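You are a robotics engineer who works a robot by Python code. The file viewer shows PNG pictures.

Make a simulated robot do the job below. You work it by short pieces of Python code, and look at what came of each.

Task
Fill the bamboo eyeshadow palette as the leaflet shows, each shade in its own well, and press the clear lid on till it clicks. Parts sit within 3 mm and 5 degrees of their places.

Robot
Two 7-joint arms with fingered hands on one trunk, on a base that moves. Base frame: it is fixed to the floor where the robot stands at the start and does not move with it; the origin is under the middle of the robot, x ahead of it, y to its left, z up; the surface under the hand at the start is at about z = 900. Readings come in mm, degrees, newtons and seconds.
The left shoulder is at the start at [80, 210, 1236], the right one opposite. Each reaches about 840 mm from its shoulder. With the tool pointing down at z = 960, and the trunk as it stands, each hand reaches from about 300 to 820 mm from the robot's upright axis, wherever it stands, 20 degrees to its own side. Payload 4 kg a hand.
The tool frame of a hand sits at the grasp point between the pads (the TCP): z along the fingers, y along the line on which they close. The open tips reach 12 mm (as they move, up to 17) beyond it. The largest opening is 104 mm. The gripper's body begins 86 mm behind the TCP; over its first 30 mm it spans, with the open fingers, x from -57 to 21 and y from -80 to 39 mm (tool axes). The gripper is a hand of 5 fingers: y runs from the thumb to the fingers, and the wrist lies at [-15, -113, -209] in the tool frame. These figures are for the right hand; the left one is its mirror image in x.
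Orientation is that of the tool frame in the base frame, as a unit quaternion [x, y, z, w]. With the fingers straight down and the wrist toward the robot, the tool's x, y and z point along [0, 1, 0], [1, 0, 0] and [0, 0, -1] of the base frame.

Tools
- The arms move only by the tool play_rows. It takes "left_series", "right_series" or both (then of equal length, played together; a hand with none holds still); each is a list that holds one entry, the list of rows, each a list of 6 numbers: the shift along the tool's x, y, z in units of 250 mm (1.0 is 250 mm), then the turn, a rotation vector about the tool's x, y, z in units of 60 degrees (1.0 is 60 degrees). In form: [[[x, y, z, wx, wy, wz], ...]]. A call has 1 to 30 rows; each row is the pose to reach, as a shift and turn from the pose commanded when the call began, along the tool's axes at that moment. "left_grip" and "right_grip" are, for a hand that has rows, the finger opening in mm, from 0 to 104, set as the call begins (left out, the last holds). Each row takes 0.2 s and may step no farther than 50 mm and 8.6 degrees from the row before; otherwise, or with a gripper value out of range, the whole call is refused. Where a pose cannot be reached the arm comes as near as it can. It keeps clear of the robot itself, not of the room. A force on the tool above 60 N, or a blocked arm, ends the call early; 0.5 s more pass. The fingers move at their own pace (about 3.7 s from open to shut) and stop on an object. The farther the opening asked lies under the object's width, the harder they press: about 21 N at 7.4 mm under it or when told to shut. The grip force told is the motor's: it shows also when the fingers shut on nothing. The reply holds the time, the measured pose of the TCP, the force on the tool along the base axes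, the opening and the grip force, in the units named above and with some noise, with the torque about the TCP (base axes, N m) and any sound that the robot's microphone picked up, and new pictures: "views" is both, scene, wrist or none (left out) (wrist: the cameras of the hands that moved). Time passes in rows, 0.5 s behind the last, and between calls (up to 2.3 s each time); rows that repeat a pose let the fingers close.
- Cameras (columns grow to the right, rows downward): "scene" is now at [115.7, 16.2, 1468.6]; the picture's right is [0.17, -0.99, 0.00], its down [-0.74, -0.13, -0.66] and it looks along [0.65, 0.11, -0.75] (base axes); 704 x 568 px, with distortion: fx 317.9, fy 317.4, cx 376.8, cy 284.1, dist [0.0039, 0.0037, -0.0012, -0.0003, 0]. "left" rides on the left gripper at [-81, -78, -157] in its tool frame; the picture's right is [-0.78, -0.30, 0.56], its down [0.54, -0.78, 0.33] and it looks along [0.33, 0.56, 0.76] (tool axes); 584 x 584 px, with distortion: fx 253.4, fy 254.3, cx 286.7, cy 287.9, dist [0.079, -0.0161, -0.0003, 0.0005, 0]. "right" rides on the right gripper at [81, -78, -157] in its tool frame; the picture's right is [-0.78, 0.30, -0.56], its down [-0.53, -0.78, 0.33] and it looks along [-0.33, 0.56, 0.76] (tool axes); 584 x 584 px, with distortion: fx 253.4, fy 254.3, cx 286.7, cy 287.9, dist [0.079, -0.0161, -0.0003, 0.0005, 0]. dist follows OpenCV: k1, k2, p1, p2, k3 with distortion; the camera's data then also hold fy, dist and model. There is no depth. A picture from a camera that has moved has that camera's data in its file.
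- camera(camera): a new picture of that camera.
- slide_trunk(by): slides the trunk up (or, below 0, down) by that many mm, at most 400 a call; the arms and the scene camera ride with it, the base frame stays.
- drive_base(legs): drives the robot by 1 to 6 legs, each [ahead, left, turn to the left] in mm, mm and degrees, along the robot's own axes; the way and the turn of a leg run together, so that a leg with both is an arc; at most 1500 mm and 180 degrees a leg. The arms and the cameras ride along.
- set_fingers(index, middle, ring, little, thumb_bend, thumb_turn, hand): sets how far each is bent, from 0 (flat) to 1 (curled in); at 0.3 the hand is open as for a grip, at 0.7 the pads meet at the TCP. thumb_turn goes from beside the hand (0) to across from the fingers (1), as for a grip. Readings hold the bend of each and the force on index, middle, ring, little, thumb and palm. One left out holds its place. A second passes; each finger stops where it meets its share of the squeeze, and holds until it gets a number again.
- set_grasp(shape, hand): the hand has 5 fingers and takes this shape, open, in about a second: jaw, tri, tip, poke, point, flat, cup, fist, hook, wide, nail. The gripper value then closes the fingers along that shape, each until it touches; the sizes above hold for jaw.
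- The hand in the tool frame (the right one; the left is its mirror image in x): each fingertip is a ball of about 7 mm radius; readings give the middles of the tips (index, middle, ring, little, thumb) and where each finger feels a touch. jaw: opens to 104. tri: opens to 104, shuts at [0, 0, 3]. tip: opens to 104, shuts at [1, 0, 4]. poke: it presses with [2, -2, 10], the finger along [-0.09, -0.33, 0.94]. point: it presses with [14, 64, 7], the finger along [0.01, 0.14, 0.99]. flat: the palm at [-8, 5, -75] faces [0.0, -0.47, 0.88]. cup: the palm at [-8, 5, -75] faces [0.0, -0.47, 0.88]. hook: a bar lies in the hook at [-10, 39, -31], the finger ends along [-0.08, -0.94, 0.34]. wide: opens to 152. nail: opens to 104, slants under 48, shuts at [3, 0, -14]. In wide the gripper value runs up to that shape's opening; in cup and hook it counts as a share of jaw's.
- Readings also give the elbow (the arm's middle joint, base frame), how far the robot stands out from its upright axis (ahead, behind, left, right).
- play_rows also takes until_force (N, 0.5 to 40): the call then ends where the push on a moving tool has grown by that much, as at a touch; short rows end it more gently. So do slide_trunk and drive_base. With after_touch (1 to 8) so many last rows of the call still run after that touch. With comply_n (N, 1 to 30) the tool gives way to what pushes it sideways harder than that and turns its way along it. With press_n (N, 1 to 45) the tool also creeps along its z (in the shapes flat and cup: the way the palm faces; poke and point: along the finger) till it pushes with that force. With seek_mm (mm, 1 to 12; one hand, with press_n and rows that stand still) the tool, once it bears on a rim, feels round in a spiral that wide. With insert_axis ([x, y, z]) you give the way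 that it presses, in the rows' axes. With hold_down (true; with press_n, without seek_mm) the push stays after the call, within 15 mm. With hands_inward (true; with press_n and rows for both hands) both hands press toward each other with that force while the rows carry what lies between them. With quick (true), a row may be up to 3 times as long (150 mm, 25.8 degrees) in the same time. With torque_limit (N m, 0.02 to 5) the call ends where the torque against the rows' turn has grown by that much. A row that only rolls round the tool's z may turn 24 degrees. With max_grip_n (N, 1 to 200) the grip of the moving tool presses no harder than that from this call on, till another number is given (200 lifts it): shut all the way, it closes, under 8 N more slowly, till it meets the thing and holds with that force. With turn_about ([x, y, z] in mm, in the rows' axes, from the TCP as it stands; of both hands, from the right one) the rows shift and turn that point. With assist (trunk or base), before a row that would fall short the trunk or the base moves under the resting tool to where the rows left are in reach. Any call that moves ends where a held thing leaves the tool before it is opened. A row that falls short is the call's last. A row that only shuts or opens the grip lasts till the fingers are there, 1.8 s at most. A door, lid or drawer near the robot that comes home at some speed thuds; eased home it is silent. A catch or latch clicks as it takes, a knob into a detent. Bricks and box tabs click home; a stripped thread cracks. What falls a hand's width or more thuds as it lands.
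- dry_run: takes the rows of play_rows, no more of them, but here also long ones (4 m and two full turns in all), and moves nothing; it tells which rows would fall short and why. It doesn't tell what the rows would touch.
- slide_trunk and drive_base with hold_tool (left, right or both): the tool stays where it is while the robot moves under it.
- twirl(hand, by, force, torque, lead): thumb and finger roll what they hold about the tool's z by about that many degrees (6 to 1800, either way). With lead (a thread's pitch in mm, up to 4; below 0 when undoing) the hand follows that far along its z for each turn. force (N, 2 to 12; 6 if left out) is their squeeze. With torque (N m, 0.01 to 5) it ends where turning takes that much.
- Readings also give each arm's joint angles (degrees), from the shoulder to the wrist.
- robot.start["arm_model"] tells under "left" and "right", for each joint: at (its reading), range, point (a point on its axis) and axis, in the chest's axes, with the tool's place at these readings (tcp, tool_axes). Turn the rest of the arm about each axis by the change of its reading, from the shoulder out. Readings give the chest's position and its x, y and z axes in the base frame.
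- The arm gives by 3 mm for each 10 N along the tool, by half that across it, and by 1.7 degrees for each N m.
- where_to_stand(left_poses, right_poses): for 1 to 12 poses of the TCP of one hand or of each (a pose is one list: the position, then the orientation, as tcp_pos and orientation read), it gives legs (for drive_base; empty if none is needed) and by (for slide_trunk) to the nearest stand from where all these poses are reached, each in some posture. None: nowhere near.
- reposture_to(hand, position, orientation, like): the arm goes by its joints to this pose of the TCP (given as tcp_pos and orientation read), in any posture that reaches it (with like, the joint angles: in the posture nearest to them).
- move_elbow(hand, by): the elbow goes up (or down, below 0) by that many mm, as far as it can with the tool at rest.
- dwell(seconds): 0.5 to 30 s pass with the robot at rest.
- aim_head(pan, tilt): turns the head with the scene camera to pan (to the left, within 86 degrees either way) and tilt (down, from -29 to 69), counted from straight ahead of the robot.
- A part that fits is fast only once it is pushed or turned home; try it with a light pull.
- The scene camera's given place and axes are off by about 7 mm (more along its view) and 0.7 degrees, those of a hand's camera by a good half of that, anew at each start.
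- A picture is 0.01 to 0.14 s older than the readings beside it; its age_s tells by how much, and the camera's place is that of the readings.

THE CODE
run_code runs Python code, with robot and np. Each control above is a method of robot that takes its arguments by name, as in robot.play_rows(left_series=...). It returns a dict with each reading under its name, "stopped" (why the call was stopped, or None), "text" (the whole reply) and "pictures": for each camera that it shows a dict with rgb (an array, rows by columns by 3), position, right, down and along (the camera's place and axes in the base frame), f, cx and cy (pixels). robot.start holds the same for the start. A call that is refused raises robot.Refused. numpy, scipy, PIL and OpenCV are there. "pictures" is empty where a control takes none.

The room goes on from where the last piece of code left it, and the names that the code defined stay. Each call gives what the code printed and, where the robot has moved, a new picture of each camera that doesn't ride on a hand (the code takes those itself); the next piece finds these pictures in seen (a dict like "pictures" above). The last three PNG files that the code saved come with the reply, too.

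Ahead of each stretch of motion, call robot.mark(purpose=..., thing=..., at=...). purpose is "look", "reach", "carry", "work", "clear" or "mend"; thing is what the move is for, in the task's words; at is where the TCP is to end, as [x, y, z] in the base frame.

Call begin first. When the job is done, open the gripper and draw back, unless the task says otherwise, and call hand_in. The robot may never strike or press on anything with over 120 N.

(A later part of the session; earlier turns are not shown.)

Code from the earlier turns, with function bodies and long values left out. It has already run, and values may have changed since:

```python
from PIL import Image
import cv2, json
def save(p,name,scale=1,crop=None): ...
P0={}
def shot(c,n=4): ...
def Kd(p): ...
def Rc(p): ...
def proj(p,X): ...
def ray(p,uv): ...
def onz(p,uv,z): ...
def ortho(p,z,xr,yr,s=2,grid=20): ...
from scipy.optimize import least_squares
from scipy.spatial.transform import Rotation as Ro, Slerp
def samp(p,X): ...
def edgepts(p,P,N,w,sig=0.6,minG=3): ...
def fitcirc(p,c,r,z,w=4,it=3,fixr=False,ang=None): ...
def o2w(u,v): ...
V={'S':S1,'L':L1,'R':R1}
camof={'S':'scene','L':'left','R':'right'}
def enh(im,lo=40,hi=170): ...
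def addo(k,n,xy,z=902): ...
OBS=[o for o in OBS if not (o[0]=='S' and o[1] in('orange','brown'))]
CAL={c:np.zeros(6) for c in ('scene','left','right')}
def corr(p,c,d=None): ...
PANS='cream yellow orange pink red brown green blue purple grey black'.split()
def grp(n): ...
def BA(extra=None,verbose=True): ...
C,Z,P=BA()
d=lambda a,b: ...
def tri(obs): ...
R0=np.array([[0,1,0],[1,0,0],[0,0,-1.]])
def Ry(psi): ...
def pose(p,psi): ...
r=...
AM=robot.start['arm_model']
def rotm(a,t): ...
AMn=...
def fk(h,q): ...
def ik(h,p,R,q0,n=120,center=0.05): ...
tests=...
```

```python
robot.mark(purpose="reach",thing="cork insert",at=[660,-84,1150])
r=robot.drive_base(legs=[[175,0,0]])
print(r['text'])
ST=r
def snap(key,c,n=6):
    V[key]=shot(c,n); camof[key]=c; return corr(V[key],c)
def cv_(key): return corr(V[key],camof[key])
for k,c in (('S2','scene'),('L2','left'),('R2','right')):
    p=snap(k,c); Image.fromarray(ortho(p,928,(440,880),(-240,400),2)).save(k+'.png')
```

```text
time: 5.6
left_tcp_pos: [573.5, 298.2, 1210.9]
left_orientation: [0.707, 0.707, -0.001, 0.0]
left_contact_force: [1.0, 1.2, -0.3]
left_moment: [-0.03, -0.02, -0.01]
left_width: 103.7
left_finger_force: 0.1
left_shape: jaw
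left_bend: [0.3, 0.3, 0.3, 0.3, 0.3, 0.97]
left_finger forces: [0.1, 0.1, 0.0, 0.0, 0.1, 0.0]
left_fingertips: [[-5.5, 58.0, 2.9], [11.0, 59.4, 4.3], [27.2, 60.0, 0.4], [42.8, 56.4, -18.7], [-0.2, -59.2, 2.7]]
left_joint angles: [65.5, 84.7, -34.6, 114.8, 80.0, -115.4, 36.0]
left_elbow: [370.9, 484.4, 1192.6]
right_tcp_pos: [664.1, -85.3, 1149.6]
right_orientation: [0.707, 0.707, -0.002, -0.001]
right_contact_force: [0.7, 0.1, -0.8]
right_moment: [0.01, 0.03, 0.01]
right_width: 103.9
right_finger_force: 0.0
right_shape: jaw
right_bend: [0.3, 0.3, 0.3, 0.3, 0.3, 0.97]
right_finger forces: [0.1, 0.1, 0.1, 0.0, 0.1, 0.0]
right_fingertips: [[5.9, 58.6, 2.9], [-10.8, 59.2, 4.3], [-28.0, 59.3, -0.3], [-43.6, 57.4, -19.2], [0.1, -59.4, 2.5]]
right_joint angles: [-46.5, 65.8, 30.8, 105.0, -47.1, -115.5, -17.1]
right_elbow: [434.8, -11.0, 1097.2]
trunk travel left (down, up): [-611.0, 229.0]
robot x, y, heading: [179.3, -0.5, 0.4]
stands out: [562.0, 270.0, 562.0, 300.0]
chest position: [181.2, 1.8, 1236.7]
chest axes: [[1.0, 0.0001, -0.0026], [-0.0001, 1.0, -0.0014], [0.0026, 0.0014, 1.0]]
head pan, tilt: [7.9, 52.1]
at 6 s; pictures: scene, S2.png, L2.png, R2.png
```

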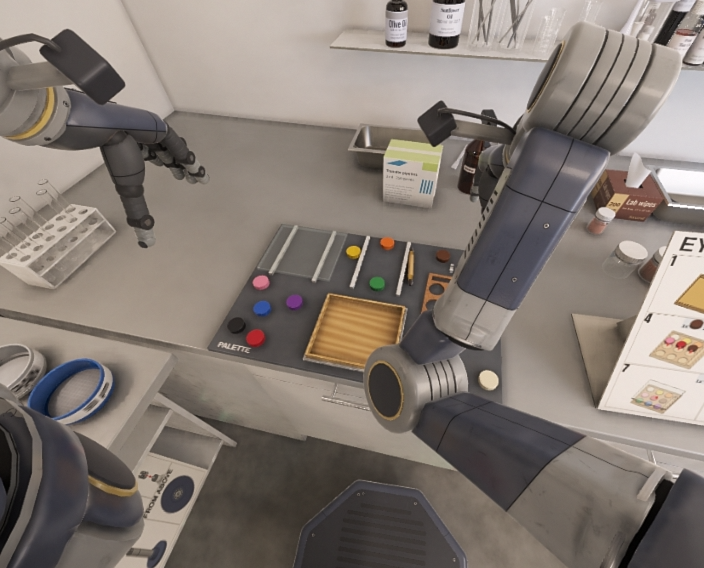

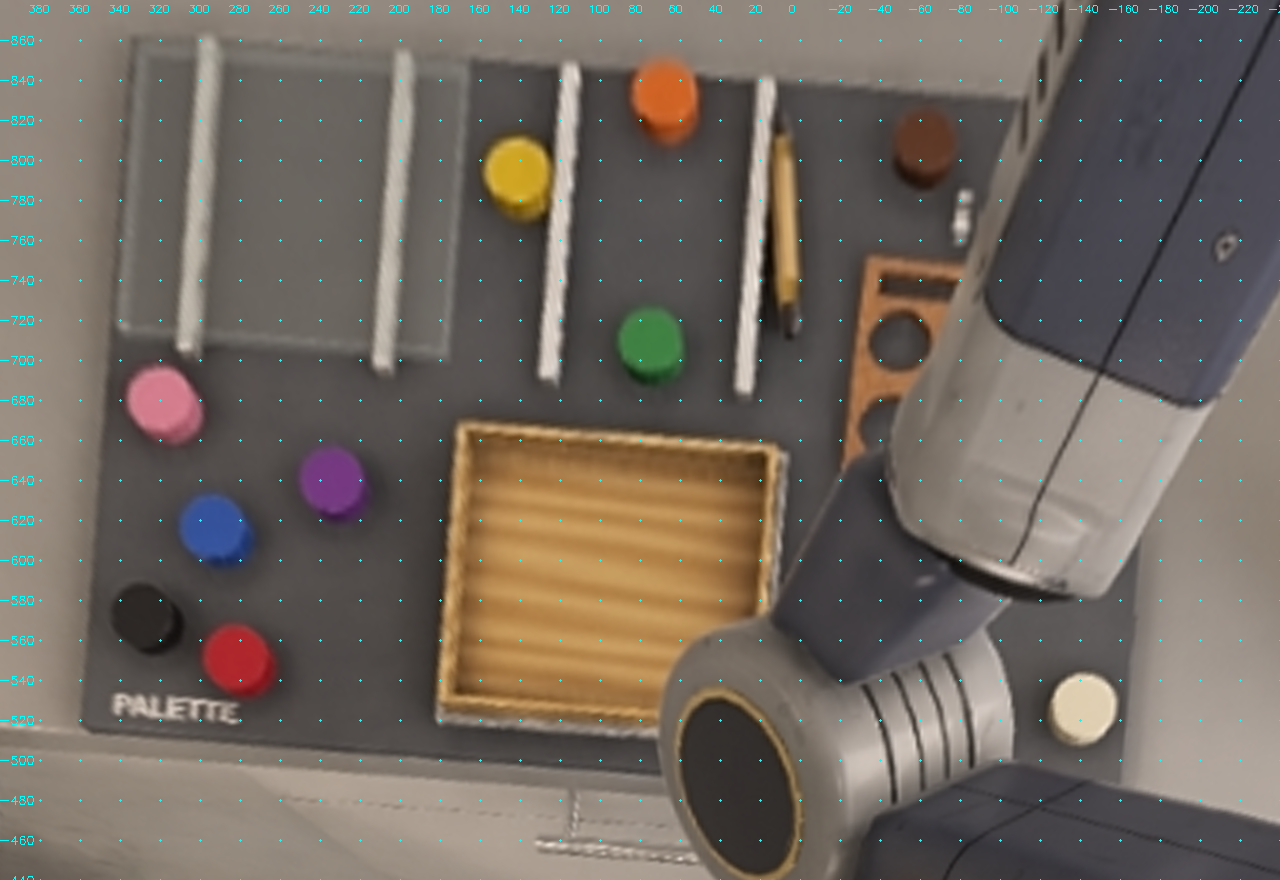

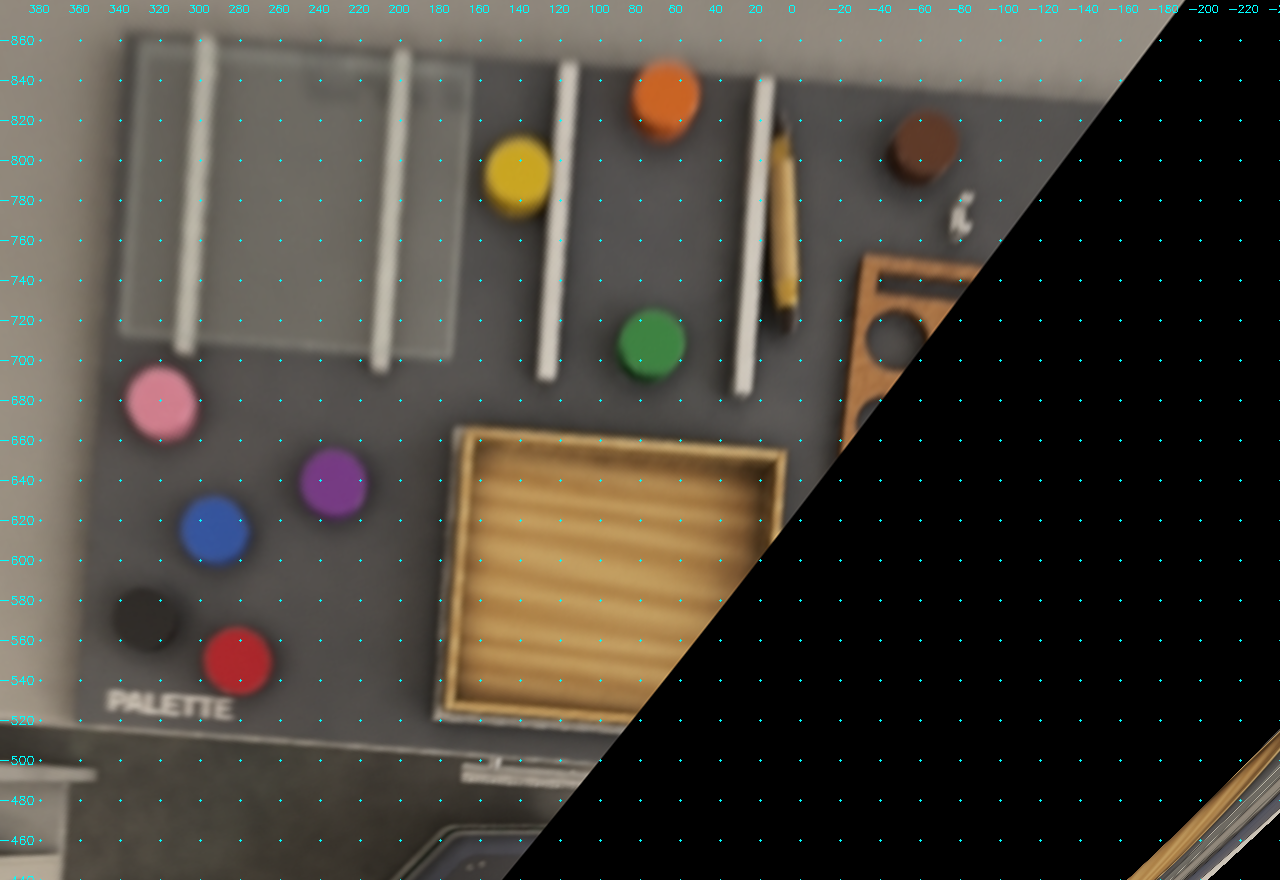

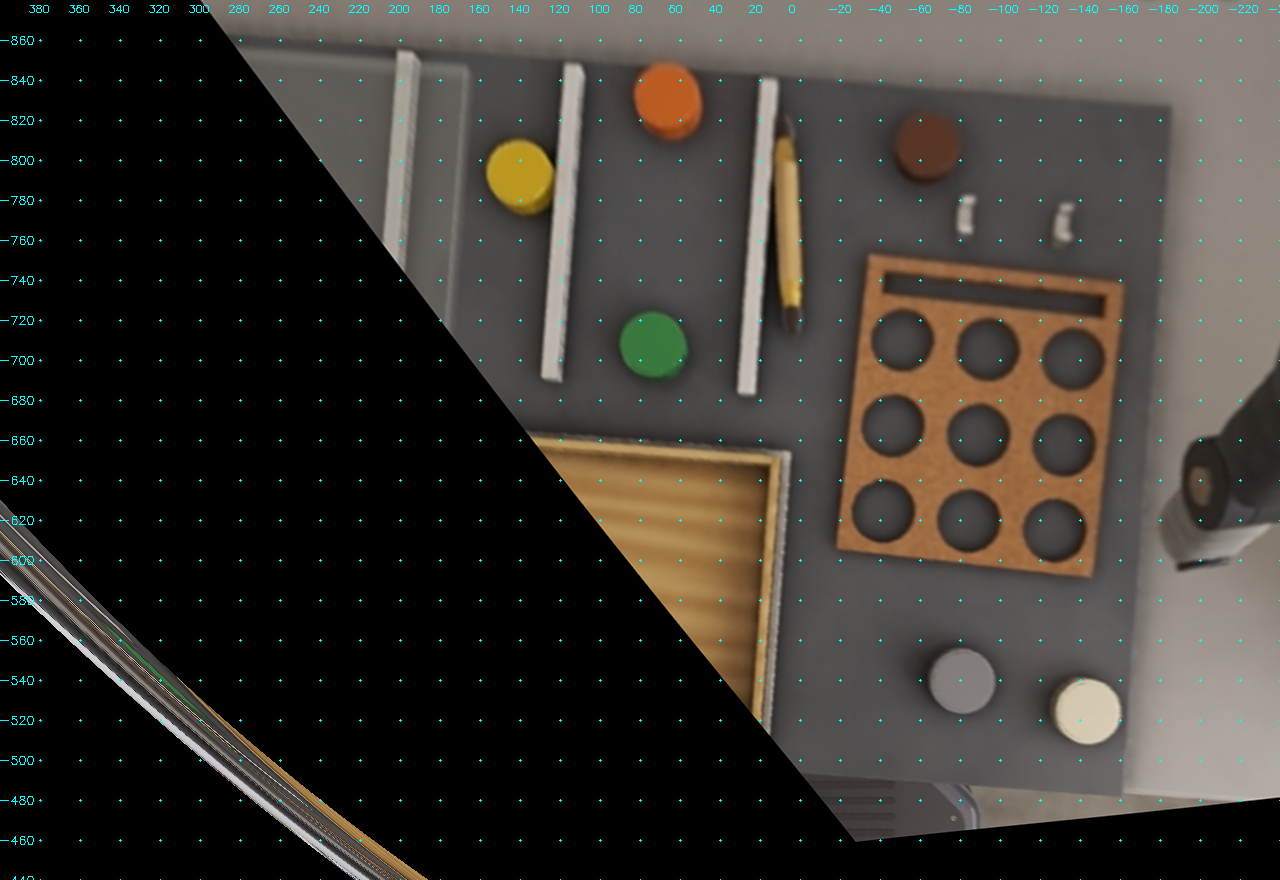

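```python
def autoobs(k,names,off=(0,0),w=4,minin=45,pr=True):
    p=cv_(k)
    for n in names:
        X=P[n]; uv=proj(p,X)[0]
        if (X-p['position'])@p['along']<0.5*np.linalg.norm(X-p['position']) or not(8<uv[0]<p['rgb'].shape[1]-8 and 8<uv[1]<p['rgb'].shape[0]-8): continue
        f=fitcirc(p,X[:2]+off,15.7 if n[0] in 'hw' else 16,X[2],w=w,it=2,fixr=True)
        if f is None: continue
        f=fitcirc(p,f[0],f[1],X[2],w=2,it=2)
        if f is None: continue
        good=f[3]>=minin and abs(f[1]-16)<1.2
        if pr: print(k,n,f[0],(f[0]-X[:2]),round(f[1],2),round(f[2],2),f[3],good)
        if good: OBS.append((k,n,proj(p,np.r_[f[0],X[2]])[0]))
H=[f'h{i}{j}' for i in range(3) for j in range(3)]
autoobs('S2','pink blue purple red green yellow orange brown cream h00'.split(),(3,-1))
autoobs('L2','pink blue purple red green yellow orange brown'.split(),(3,-1))
autoobs('R2','green yellow orange brown cream grey'.split()+H,(4,-2))
def addc(k,n,uv,z=928): OBS.append((k,n,proj(cv_(k),[880-uv[1]/2,400-uv[0]/2,z])[0]))
for k,dd in {'S2':dict(tFL=(459,421),tFR=(779,444),tNL=(440,700),r3f=(570,62),r2f=(403,52),r1f=(207,36),mNL=(80,729)),'L2':dict(tFL=(464,428),tFR=(787,451),tNL=(444,711),r3f=(570,60),r2f=(402,49),r1f=(207,35)),'R2':dict(tFR=(780,453),r3f=(572,63),r2f=(405,51),mFR=(1172,105),mNR=(1122,793))}.items():
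    for n,uv in dd.items():
        if n!='mNL': addc(k,n,uv)
C,Z,P=BA(); CAL.update(C)
for n in P: print(n,P[n])
print(d('tFL','tFR'),d('tFR','tNR'),d('h00','h02'),d('h00','h20'))
```

```text
S2 pink [676.2  316.75] [ 4.34 -0.15] 15.8 0.27 70 True
S2 blue [612.96 290.9 ] [4.49 0.07] 15.96 0.29 71 True
S2 purple [636.21 231.87] [ 4.27 -0.03] 15.8 0.27 72 True
S2 red [548.49 279.43] [ 4.29 -0.14] 15.97 0.2 72 True
S2 green [705.1   74.17] [ 4.1  -0.84] 15.84 0.3 71 True
S2 yellow [789.06 140.28] [4.35 0.12] 15.84 0.21 71 True
S2 orange [826.91  67.13] [ 4.84 -0.7 ] 15.69 0.28 68 True
S2 brown [803.4  -61.11] [ 4.9  -1.01] 15.51 0.2 68 True
S2 cream [ 524.45 -140.18] [ 3.49 -0.99] 16.02 0.2 65 True
S2 h00 [709.23 -49.55] [ 4.32 -0.92] 15.8 0.29 67 True
L2 pink [676.38 318.11] [4.52 1.21] 16.59 0.18 72 True
L2 blue [613.46 292.01] [5.   1.18] 16.22 0.19 72 True
L2 purple [636.72 233.1 ] [4.78 1.2 ] 16.06 0.12 72 True
L2 red [548.84 280.5 ] [4.64 0.93] 16.36 0.16 72 True
L2 green [705.74  75.9 ] [4.75 0.89] 16.01 0.1 72 True
L2 yellow [789.88 140.98] [5.17 0.82] 16.7 0.27 66 True
L2 orange [827.54  69.  ] [5.47 1.17] 16.22 0.23 71 True
L2 brown [804.03 -59.22] [5.52 0.88] 15.57 0.23 67 True
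R2 green [706.01  72.62] [ 5.02 -2.39] 15.91 0.11 69 True
R2 yellow [790.51 138.35] [ 5.79 -1.81] 15.93 0.11 72 True
R2 orange [828.23  65.54] [ 6.16 -2.29] 15.99 0.18 66 True
R2 brown [804.16 -62.66] [ 5.65 -2.56] 15.6 0.18 71 True
R2 cream [ 525.43 -141.62] [ 4.46 -2.43] 15.98 0.09 72 True
R2 grey [540.45 -79.78] [ 4.49 -2.17] 15.91 0.1 72 True
R2 h00 [709.91 -50.95] [ 5.   -2.32] 15.78 0.1 72 True
R2 h01 [705.2  -93.63] [ 4.96 -2.34] 15.91 0.13 72 True
R2 h02 [ 700.36 -136.22] [ 4.88 -2.43] 15.87 0.18 72 True
R2 h10 [667.24 -46.21] [ 4.96 -2.2 ] 15.86 0.11 72 True
R2 h11 [662.44 -88.93] [ 4.94 -2.31] 15.86 0.11 72 True
R2 h12 [ 657.54 -131.62] [ 4.72 -2.37] 15.88 0.1 72 True
R2 h20 [624.56 -41.41] [ 4.73 -2.14] 15.9 0.09 72 True
R2 h21 [619.71 -84.11] [ 4.72 -2.18] 15.9 0.1 72 True
R2 h22 [ 614.95 -126.9 ] [ 4.74 -2.41] 15.92 0.09 72 True
scene [-3.9   5.01  7.58  0.52  0.22  0.3 ] [1.91 1.82 2.56 0.09 0.11 0.07]
left [ 1.36  0.73 -6.35 -0.17 -0.17  0.06] [1.75 1.69 2.48 0.08 0.1  0.08]
right [ 1.64 -2.94  1.89 -0.24  0.75  0.3 ] [1.75 1.7  2.46 0.06 0.11 0.06]
{'h': (np.float64(920.8), np.float64(2.3)), 'lNR': (np.float64(927.1), np.float64(2.6)), 'm': (np.float64(909.2), np.float64(2.5)), 'pan': (np.float64(924.9), np.float64(2.3)), 'r': (np.float64(920.8), np.float64(2.4)), 't': (np.float64(932.2), np.float64(2.3))} rms 0.8206362222793442
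blue [617.67 293.64 924.94]
brown [812.15 -66.71 924.94]
cream [ 525.04 -145.84  924.94]
green [711.99  72.24 924.94]
grey [540.96 -82.47 924.94]
h00 [714.47 -54.22 920.78]
h01 [709.49 -97.78 920.78]
h02 [ 704.34 -141.15  920.78]
h10 [670.82 -49.27 920.78]
h11 [665.71 -92.81 920.78]
h12 [ 660.55 -136.28  920.78]
h20 [627.22 -44.13 920.78]
h21 [621.99 -87.66 920.78]
h22 [ 616.74 -131.17  920.78]
lNR [699.86 172.7  927.1 ]
mFR [ 841.64 -199.6   909.18]
mNR [ 479.15 -169.17  909.18]
orange [836.99  64.48 924.94]
pink [682.55 320.13 924.94]
purple [641.5  233.22 924.94]
r1f [871.93 297.82 920.79]
r2f [864.   197.8  920.79]
r3f [858.16 113.   920.79]
red [551.44 281.93 924.94]
tFL [666.13 167.64 932.21]
tFR [654.58   7.61 932.21]
tNL [525.34 177.46 932.21]
tNR [512.83  17.89 932.21]
yellow [798.66 138.93 924.94]
160.44382452206162 142.1215850542 87.51903689268578 87.83443667907267
at 6 s; pictures: none, as the robot has not moved
```

```python
robot.mark(purpose="reach",thing="cork insert",at=[664,-85,1150])
r=robot.slide_trunk(by=70,hold_tool='both')
print(r['stopped'],r['right_tcp_pos'],r['left_tcp_pos'],r['chest position'])
r=robot.set_grasp(shape='nail',hand='right')
print(r['text'])
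rs=[robot.camera(camera='right') for i in range(6)]
print(rs[0].keys())
for q in rs: print(q.get('time'),q.get('right_tcp_pos'),q.get('right_orientation'),q['pictures']['right']['position'],q['pictures']['right']['along']*100,q.get('right_contact_force'))
save(rs[0]['pictures']['right'],'r.png',2)
```

```text
None [665.0, -85.0, 1147.8] [573.1, 297.7, 1211.5] [180.9, 2.0, 1306.1]
time: 8.1
left_tcp_pos: [573.9, 298.4, 1210.8]
left_orientation: [0.707, 0.707, -0.001, 0.0]
left_contact_force: [0.6, -0.5, 0.9]
left_moment: [-0.02, 0.01, 0.02]
left_width: 103.7
left_finger_force: 0.1
left_shape: jaw
left_bend: [0.3, 0.3, 0.3, 0.3, 0.3, 0.97]
left_finger forces: [0.0, 0.0, 0.0, 0.1, 0.0, 0.1]
left_fingertips: [[-5.5, 58.0, 2.9], [11.0, 59.4, 4.3], [27.2, 60.0, 0.4], [42.8, 56.4, -18.7], [-0.2, -59.2, 2.7]]
left_joint angles: [69.8, 72.0, -43.3, 123.0, 70.8, -109.9, 32.7]
left_elbow: [343.1, 480.5, 1198.3]
right_tcp_pos: [665.6, -84.6, 1149.4]
right_orientation: [0.707, 0.707, -0.001, 0.0]
right_contact_force: [0.7, -0.6, 0.1]
right_moment: [-0.03, -0.02, -0.02]
right_width: 103.4
right_finger_force: 0.1
right_shape: nail
right_bend: [0.31, 0.92, 0.93, 0.93, 0.3, 0.97]
right_finger forces: [0.0, 0.0, 0.0, 0.0, 0.1, 0.1]
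right_fingertips: [[1.7, 58.2, 3.1], [-8.4, -4.3, -45.8], [-24.3, -6.8, -52.7], [-37.0, -9.5, -55.9], [0.1, -59.4, 2.5]]
right_joint angles: [-50.6, 53.1, 37.3, 109.2, -40.4, -107.5, -13.3]
right_elbow: [394.8, -24.3, 1114.0]
trunk travel left (down, up): [-681.0, 159.0]
robot x, y, heading: [179.2, -0.5, 0.4]
stands out: [553.0, 270.0, 556.0, 299.0]
chest position: [180.9, 2.0, 1306.1]
chest axes: [[1.0, 0.0002, -0.0021], [-0.0002, 1.0, -0.0014], [0.0021, 0.0014, 1.0]]
head pan, tilt: [7.9, 52.1]
dict_keys(['stopped', 'text', 'taken', 'pictures'])
None None None [ 586.8   -3.2 1307.4] [ 55.38 -33.5  -76.22] None
None None None [ 586.8   -3.2 1307.4] [ 55.38 -33.5  -76.22] None
None None None [ 586.8   -3.2 1307.4] [ 55.38 -33.5  -76.22] None
None None None [ 586.8   -3.2 1307.4] [ 55.38 -33.5  -76.22] None
None None None [ 586.8   -3.2 1307.4] [ 55.38 -33.5  -76.22] None
None None None [ 586.8   -3.2 1307.4] [ 55.38 -33.5  -76.22] None
at 8 s; pictures: scene, r.png
```

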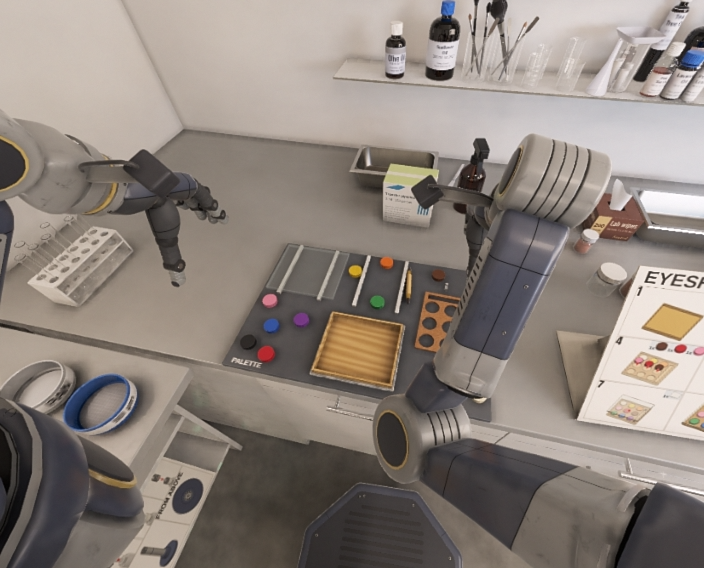

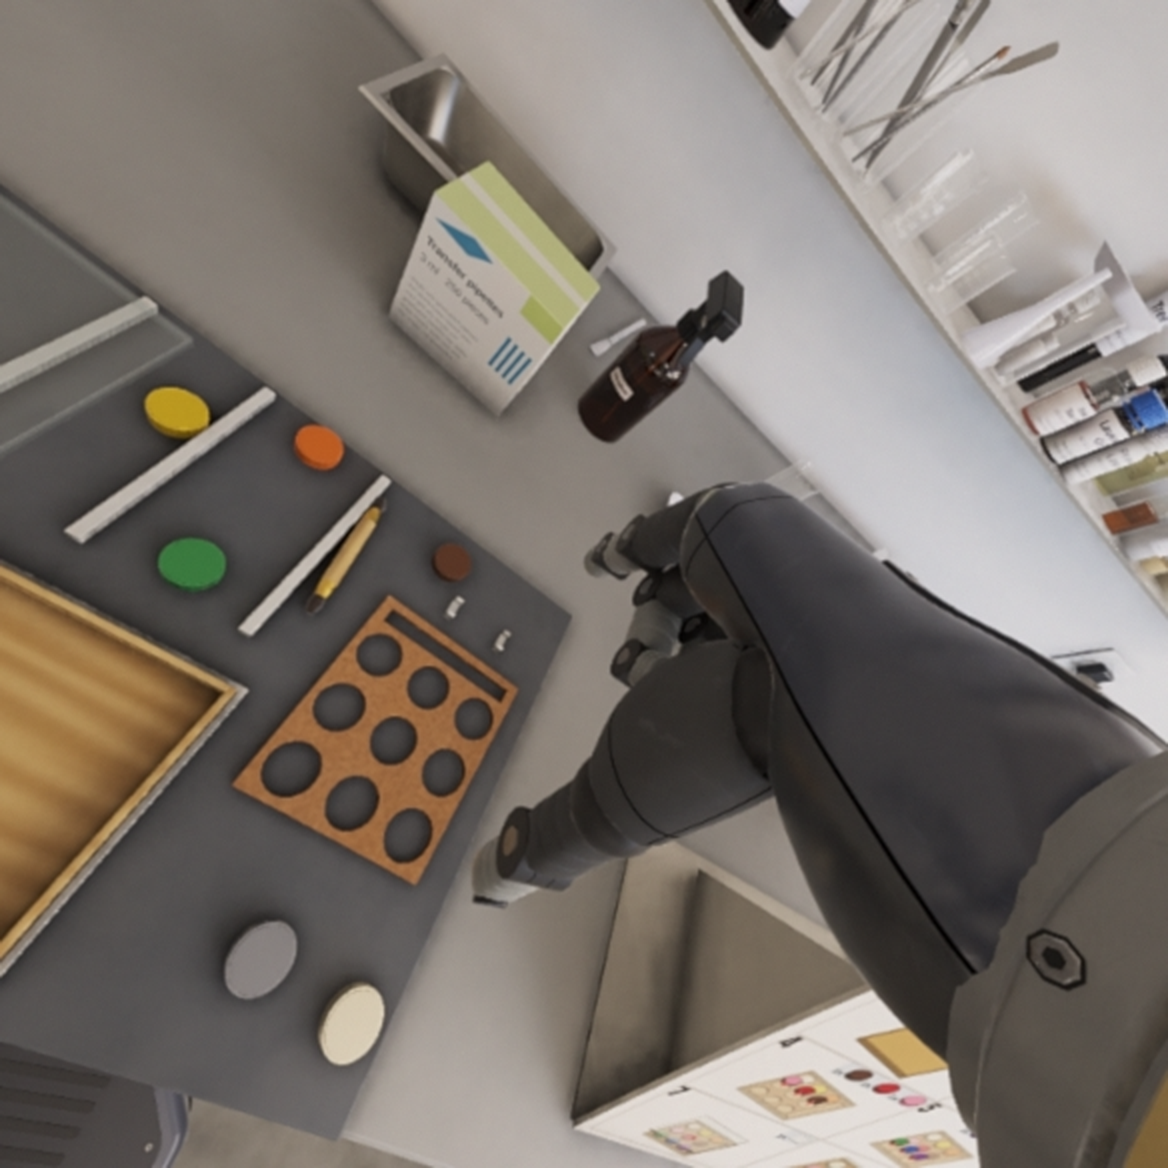

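```python
MLOG={'left':[],'right':[]}; MOUNT={}
def logm(h,r,p):
    R=Rc(p); MLOG[h].append((R@(np.array(r[h+'_tcp_pos'])-p['position']),R@Ro.from_quat(r[h+'_orientation']).as_matrix()))
    MOUNT[h]=(np.mean([m[0] for m in MLOG[h]],0),Ro.from_matrix([m[1] for m in MLOG[h]]).mean().as_matrix())
for h,k in (('left','L2'),('right','R2')):
    logm(h,robot.start,P0[h]); logm(h,ST,V[k]); logm(h,r,robot.camera(camera=h)['pictures'][h])
ST=r
def tcp_of(h,p):
    R=Rc(p); return p['position']+R.T@MOUNT[h][0],R.T@MOUNT[h][1]
def state(h): return tcp_of(h,robot.camera(camera=h)['pictures'][h])
def after(r):
    global ST; ST=r
    for h in ('left','right'): logm(h,r,robot.camera(camera=h)['pictures'][h])
def yaw_of(R): return np.degrees(np.arctan2(R[1,1],R[0,1]))
def rep(h,r=None):
    r=r or ST; p,R=state(h)
    print(h,'t',r['time'],'stop',r['stopped'],'| tcp',p,'yaw %.2f'%yaw_of(R),'tilt',np.degrees(R[:2,2]),'F',r[h+'_contact_force'],'w',r[h+'_width'],'gf',r[h+'_finger_force'],'ff',r[h+'_finger forces'],'tips',r[h+'_fingertips'][0],r[h+'_fingertips'][4])
    for k in r:
        if any(s in k for s in ('sound','touch','mean','heard')): print('   ',k,r[k])
def mkrows(h,wps,step=40,astep=8,ease=True,rnd=0,nmin=1):
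    p0,Ra=state(h); ps=[p0]; Rs=[Ra]
    for p,o in wps:
        ps.append(np.array(p,float)); Rs.append(Rs[-1] if o is None else (Ry(o) if np.isscalar(o) else o))
    ps=np.array(ps); RR=Ro.from_matrix(Rs)
    L=np.array([max(np.linalg.norm(ps[i+1]-ps[i])/step,np.degrees((RR[i].inv()*RR[i+1]).magnitude())/astep,1e-3) for i in range(len(wps))])
    s=np.r_[0,np.cumsum(L)]; T=s[-1]
    n=max(nmin,int(np.ceil(T+(1.4 if ease and T>1.5 else 0))))
    wv=np.ones(n)
    if ease and T>1.5: wv[0]=.55; wv[-1]=.35; wv[-2]=min(wv[-2],.75)
    u=np.minimum(np.cumsum(wv)/wv.sum()*T,T); sl=Slerp(s,RR); rows=[]
    at=lambda t:np.array([np.interp(t,s,ps[:,k]) for k in range(3)])
    for t in u:
        e=min(rnd,t,T-t); p=np.mean([at(t+a*e) for a in np.linspace(-1,1,9)],0)
        rows.append(list(map(float,np.r_[Ra.T@(p-p0)/250,np.degrees(Ro.from_matrix(Ra.T@sl(t).as_matrix()).as_rotvec())/60])))
    return rows
def go(h,wps,grip=None,hold=0,step=40,astep=8,ease=True,rnd=0,nmin=1,dry=False,quiet=False,**kw):
    rows=mkrows(h,wps,step,astep,ease,rnd,nmin); rows+= [rows[-1]]*hold
    a={h+'_series':[rows]}
    if dry: print(robot.dry_run(**a)['text']); return
    if grip is not None: a[h+'_grip']=float(grip)
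    r=robot.play_rows(**a,**kw); after(r)
    if not quiet: rep(h,r)
    return r
def mk(purpose,thing,at): robot.mark(purpose=purpose,thing=thing,at=[round(float(v),1) for v in at])
print(MOUNT['right'][1].T@MOUNT['right'][0],state('right'))
for k,c in (('S3','scene'),): snap(k,c)
autoobs('S3','pink blue purple red green yellow orange brown h00 h10 h20'.split())
go('right',[([668,-71,1010],83.4)],dry=True)
go('right',[([668,-71,1010],83.4),([668,-71,905],83.4)],dry=True)
```

```text
[-81.71  78.44 158.23] (array([ 664.82,  -85.24, 1149.13]), array([[ 0.,  1., -0.],
       [ 1., -0., -0.],
       [-0., -0., -1.]]))
S3 pink [683.83 319.73] [ 1.28 -0.4 ] 16.23 0.28 71 True
S3 blue [618.14 293.47] [ 0.47 -0.17] 16.2 0.25 71 True
S3 purple [642.01 233.17] [ 0.51 -0.05] 16.04 0.2 68 True
S3 red [552.15 281.97] [0.71 0.04] 16.54 0.22 68 True
S3 green [711.92  72.03] [-0.07 -0.21] 16.13 0.28 67 True
S3 yellow [798.77 139.07] [0.11 0.14] 16.34 0.33 69 True
S3 orange [837.79  64.56] [0.8  0.07] 16.13 0.3 69 True
S3 brown [812.35 -67.1 ] [ 0.2  -0.38] 15.4 0.25 69 True
S3 h00 [714.75 -54.36] [ 0.28 -0.14] 16.24 0.22 71 True
S3 h10 [671.08 -49.43] [ 0.26 -0.16] 16.22 0.28 64 True
S3 h20 [627.19 -44.35] [-0.03 -0.22] 16.05 0.21 72 True
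every row is in reach
right fingertips at the last pose, as now bent (base frame): [[672.0, -14.0, 1008.0], [675.0, -77.0, 1057.0], [691.0, -82.0, 1064.0], [702.0, -85.0, 1067.0], [660.0, -130.0, 1009.0]]
every row is in reach
right fingertips at the last pose, as now bent (base frame): [[672.0, -14.0, 903.0], [675.0, -77.0, 952.0], [691.0, -81.0, 959.0], [702.0, -85.0, 962.0], [660.0, -130.0, 904.0]]
at 8 s; pictures: scene
```

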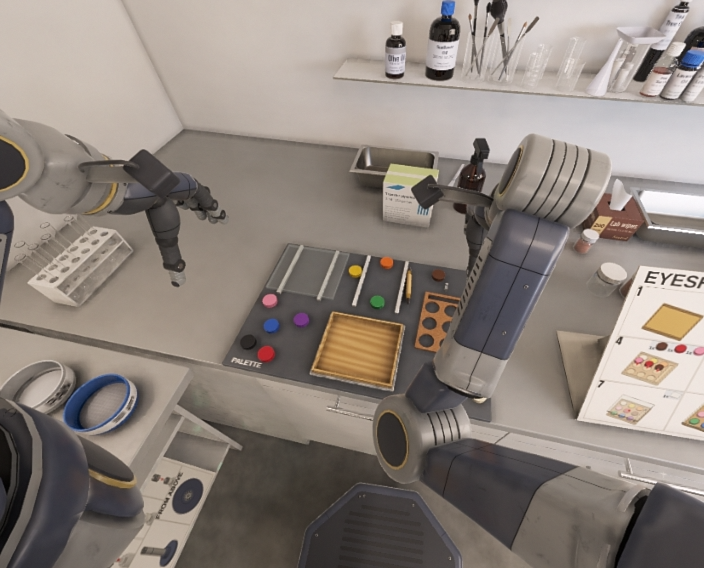

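```python
mk("reach","cork insert",[668,-71,910])
r=go('right',[([668,-71,990],83.4)],grip=24)
print(r['right_joint angles'],r['right_elbow'])
p=snap('R4','right'); save(p,'r.png',2)
autoobs('R4','pink blue purple red green yellow orange brown grey'.split()+H,w=7)
Image.fromarray(ortho(p,921,(440,880),(-240,400),2)).save('o.png')
```

```text
right t 11.6 stop None | tcp [666.45 -70.37 991.26] yaw 83.41 tilt [0.33 0.04] F [-0.2, 0.2, 0.2] w 24.9 gf 0.0 ff [0.0, 0.0, 0.0, 0.1, 0.0, 0.0] tips [1.1, 19.6, -14.2] [2.0, -20.1, -15.0]
[-32.2, 41.1, 44.8, 83.6, 10.4, -113.5, -84.2] [409.2, -96.5, 1069.7]
R4 pink [688.72 324.52] [6.17 4.4 ] 16.62 0.23 70 True
R4 blue [622.61 297.19] [4.94 3.55] 16.39 0.19 72 True
R4 purple [646.22 235.85] [4.71 2.63] 16.54 0.21 72 True
R4 red [556.3  285.13] [4.86 3.19] 16.53 0.31 66 True
R4 green [715.93  72.55] [3.94 0.32] 16.56 0.2 69 True
R4 yellow [798.78 131.28] [ 0.12 -7.65] 16.08 0.58 41 False
R4 orange [835.72  61.59] [-1.27 -2.89] 17.53 0.32 20 False
R4 grey [543.91 -84.51] [ 2.95 -2.04] 16.32 0.1 65 True
R4 h00 [718.15 -56.75] [ 3.68 -2.53] 16.72 0.17 57 True
R4 h01 [ 712.17 -100.83] [ 2.68 -3.05] 15.73 0.28 57 True
R4 h02 [ 707.55 -144.04] [ 3.21 -2.89] 16.43 0.09 71 True
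R4 h10 [674.16 -51.09] [ 3.34 -1.82] 16.33 0.12 64 True
R4 h11 [668.88 -94.96] [ 3.18 -2.16] 16.32 0.13 65 True
R4 h12 [ 663.56 -138.75] [ 3.   -2.46] 16.36 0.12 69 True
R4 h20 [630.16 -45.99] [ 2.94 -1.86] 16.15 0.09 61 True
R4 h21 [624.89 -89.86] [ 2.89 -2.2 ] 16.18 0.17 69 True
R4 h22 [ 619.63 -133.56] [ 2.89 -2.39] 16.27 0.13 72 True
at 12 s; pictures: scene, r.png, o.png
```

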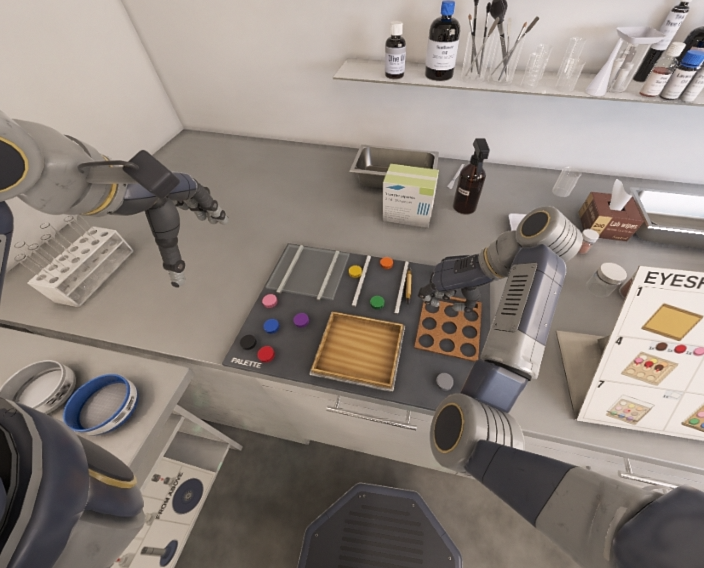

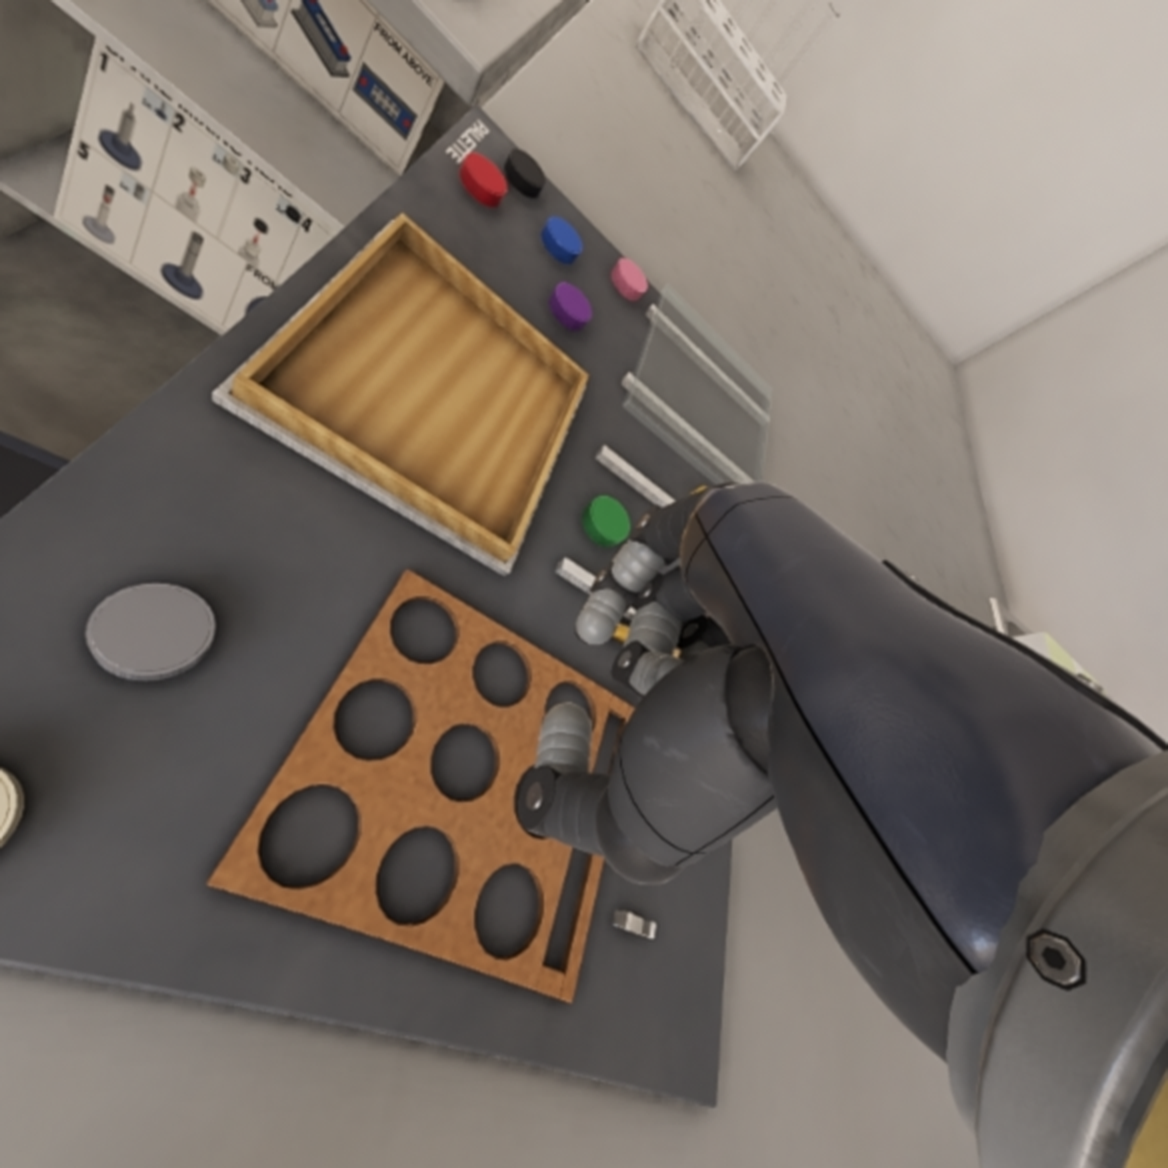

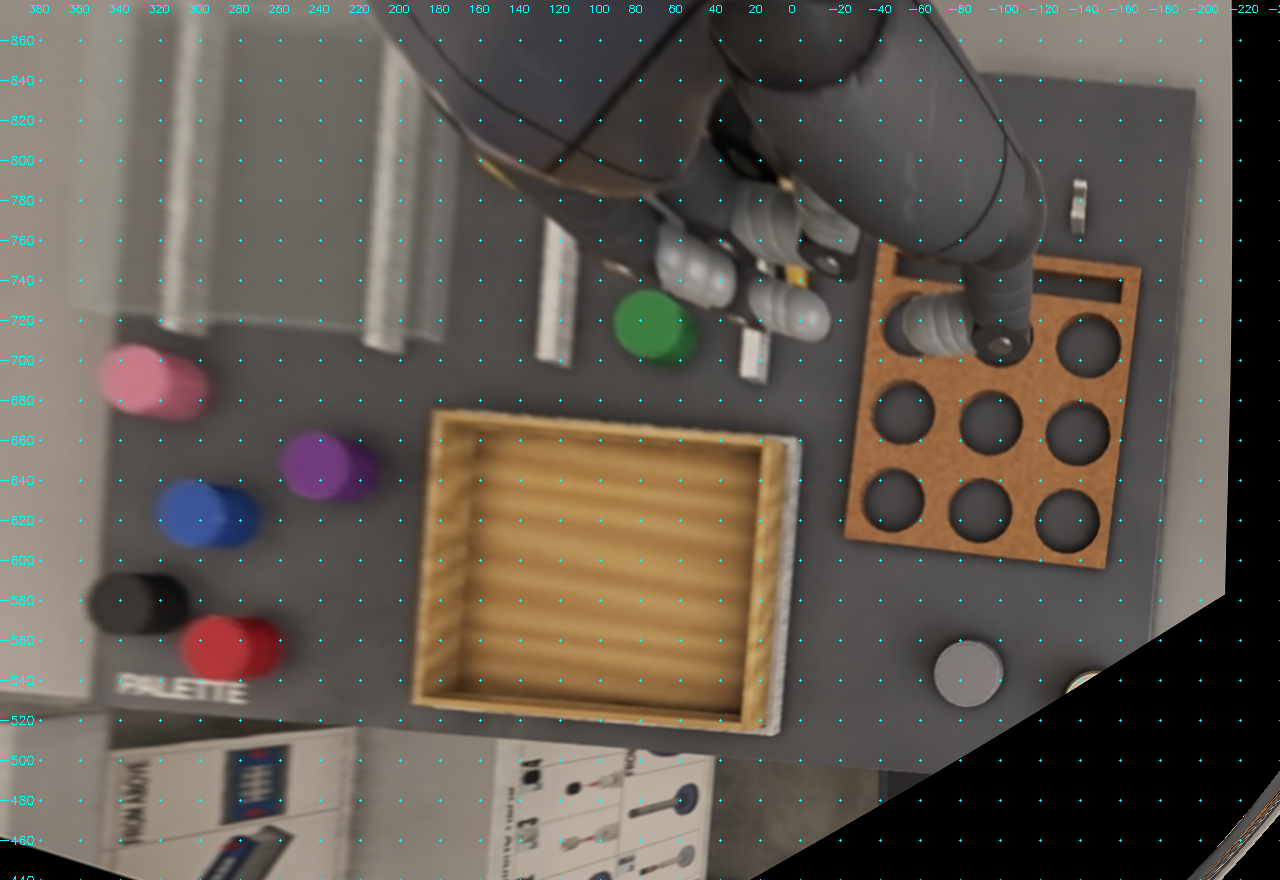

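```python
OBS=[o for o in OBS if not(o[0]=='R4' and o[1] in('h00','h01'))]
for n,uv in dict(tFL=(433,409),tNL=(414,703),tFR=(772,436),tNR=(752,732),mFR=(1195,90)).items(): addc('R4',n,uv,921)
snap('S4','scene'); autoobs('S4','pink blue purple red green yellow orange grey h10 h11 h12 h20 h21 h22 h01 h02'.split(),pr=False)
C,Z,P=BA(); CAL.update(C)
for n in P: print(n,P[n])
print(d('tFL','tFR'),d('tFR','tNR'),d('h00','h02'),d('h00','h20'))
def overlay(p,name,polys,crop=None,scale=4,ctr=None,half=70):
    if ctr is not None:
        u,v=proj(p,ctr)[0].astype(int); crop=(u-half,v-half,u+half,v+half)
    im=Image.fromarray(p['rgb']).crop(crop); im=np.array(im.resize((im.width*scale,im.height*scale),Image.BICUBIC))
    for X in polys:
        uv=(proj(p,X)-crop[:2]+.5)*scale-.5
        cv2.polylines(im,[np.round(uv*16).astype(np.int32)],True,(0,255,255),1,cv2.LINE_AA,4)
    if name: Image.fromarray(im).save(name)
    return im
def ball(p,c,r=7):
    v=c-p['position']; v/=np.linalg.norm(v); a=np.cross(v,[0,0,1]); a/=np.linalg.norm(a); b=np.cross(v,a); t=np.linspace(0,6.283,40)
    return c+r*(np.outer(np.cos(t),a)+np.outer(np.sin(t),b))
def circ(c,r):
    t=np.linspace(0,6.283,48); return np.array(c)+r*np.c_[np.cos(t),np.sin(t),0*t]
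def tips(h):
    p,R=state(h); return [p+R@np.array(ST[h+'_fingertips'][i]) for i in (0,4)]
p=cv_('R4'); T=tips('right')
overlay(p,'a.png',[ball(p,t) for t in T],ctr=np.mean(T,0),scale=8,half=60)
p=cv_('S4'); overlay(p,'b.png',[ball(p,t) for t in T],ctr=np.mean(T,0),scale=12,half=40)
```

```text
scene [-2.85  2.17 10.86  0.31 -0.02  0.46] [1.13 1.46 1.66 0.07 0.09 0.04]
left [-0.77 -0.29 -1.53 -0.24 -0.11  0.24] [1.27 0.98 1.66 0.07 0.09 0.06]
right [ 1.89 -4.57  7.21 -0.22  0.29  0.37] [1.2  0.76 1.62 0.05 0.07 0.05]
{'h': (np.float64(916.1), np.float64(2.1)), 'lNR': (np.float64(923.3), np.float64(2.4)), 'm': (np.float64(906.4), np.float64(2.2)), 'pan': (np.float64(921.7), np.float64(2.1)), 'r': (np.float64(917.3), np.float64(2.2)), 't': (np.float64(928.1), np.float64(2.1))} rms 0.8805732883281142
blue [621.17 296.81 921.75]
brown [813.92 -64.28 921.75]
cream [ 528.24 -144.07  921.75]
green [714.49  74.5  921.75]
grey [543.89 -81.   921.75]
h00 [717.78 -52.38 916.06]
h01 [712.67 -95.96 916.06]
h02 [ 707.63 -139.91  916.06]
h10 [674.09 -47.37 916.06]
h11 [668.94 -91.14 916.06]
h12 [ 663.75 -134.92  916.06]
h20 [630.28 -42.25 916.06]
h21 [625.08 -86.01 916.06]
h22 [ 619.82 -129.87  916.06]
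lNR [703.06 175.1  923.34]
mFR [ 843.42 -196.22  906.37]
mNR [ 482.63 -167.21  906.37]
orange [839.12  66.69 921.75]
pink [686.4  323.16 921.75]
purple [644.84 236.17 921.75]
r1f [875.2  300.59 917.29]
r2f [866.82 200.13 917.29]
r3f [860.85 115.21 917.29]
red [554.99 285.24 921.75]
tFL [669.71 170.24 928.07]
tFR [657.61   9.85 928.07]
tNL [529.57 180.07 928.07]
tNR [516.4   20.02 928.07]
yellow [801.14 141.24 921.75]
160.85199506347368 141.5766714243736 88.11699010342377 88.08418037531928
at 12 s; pictures: a.png, b.png
```

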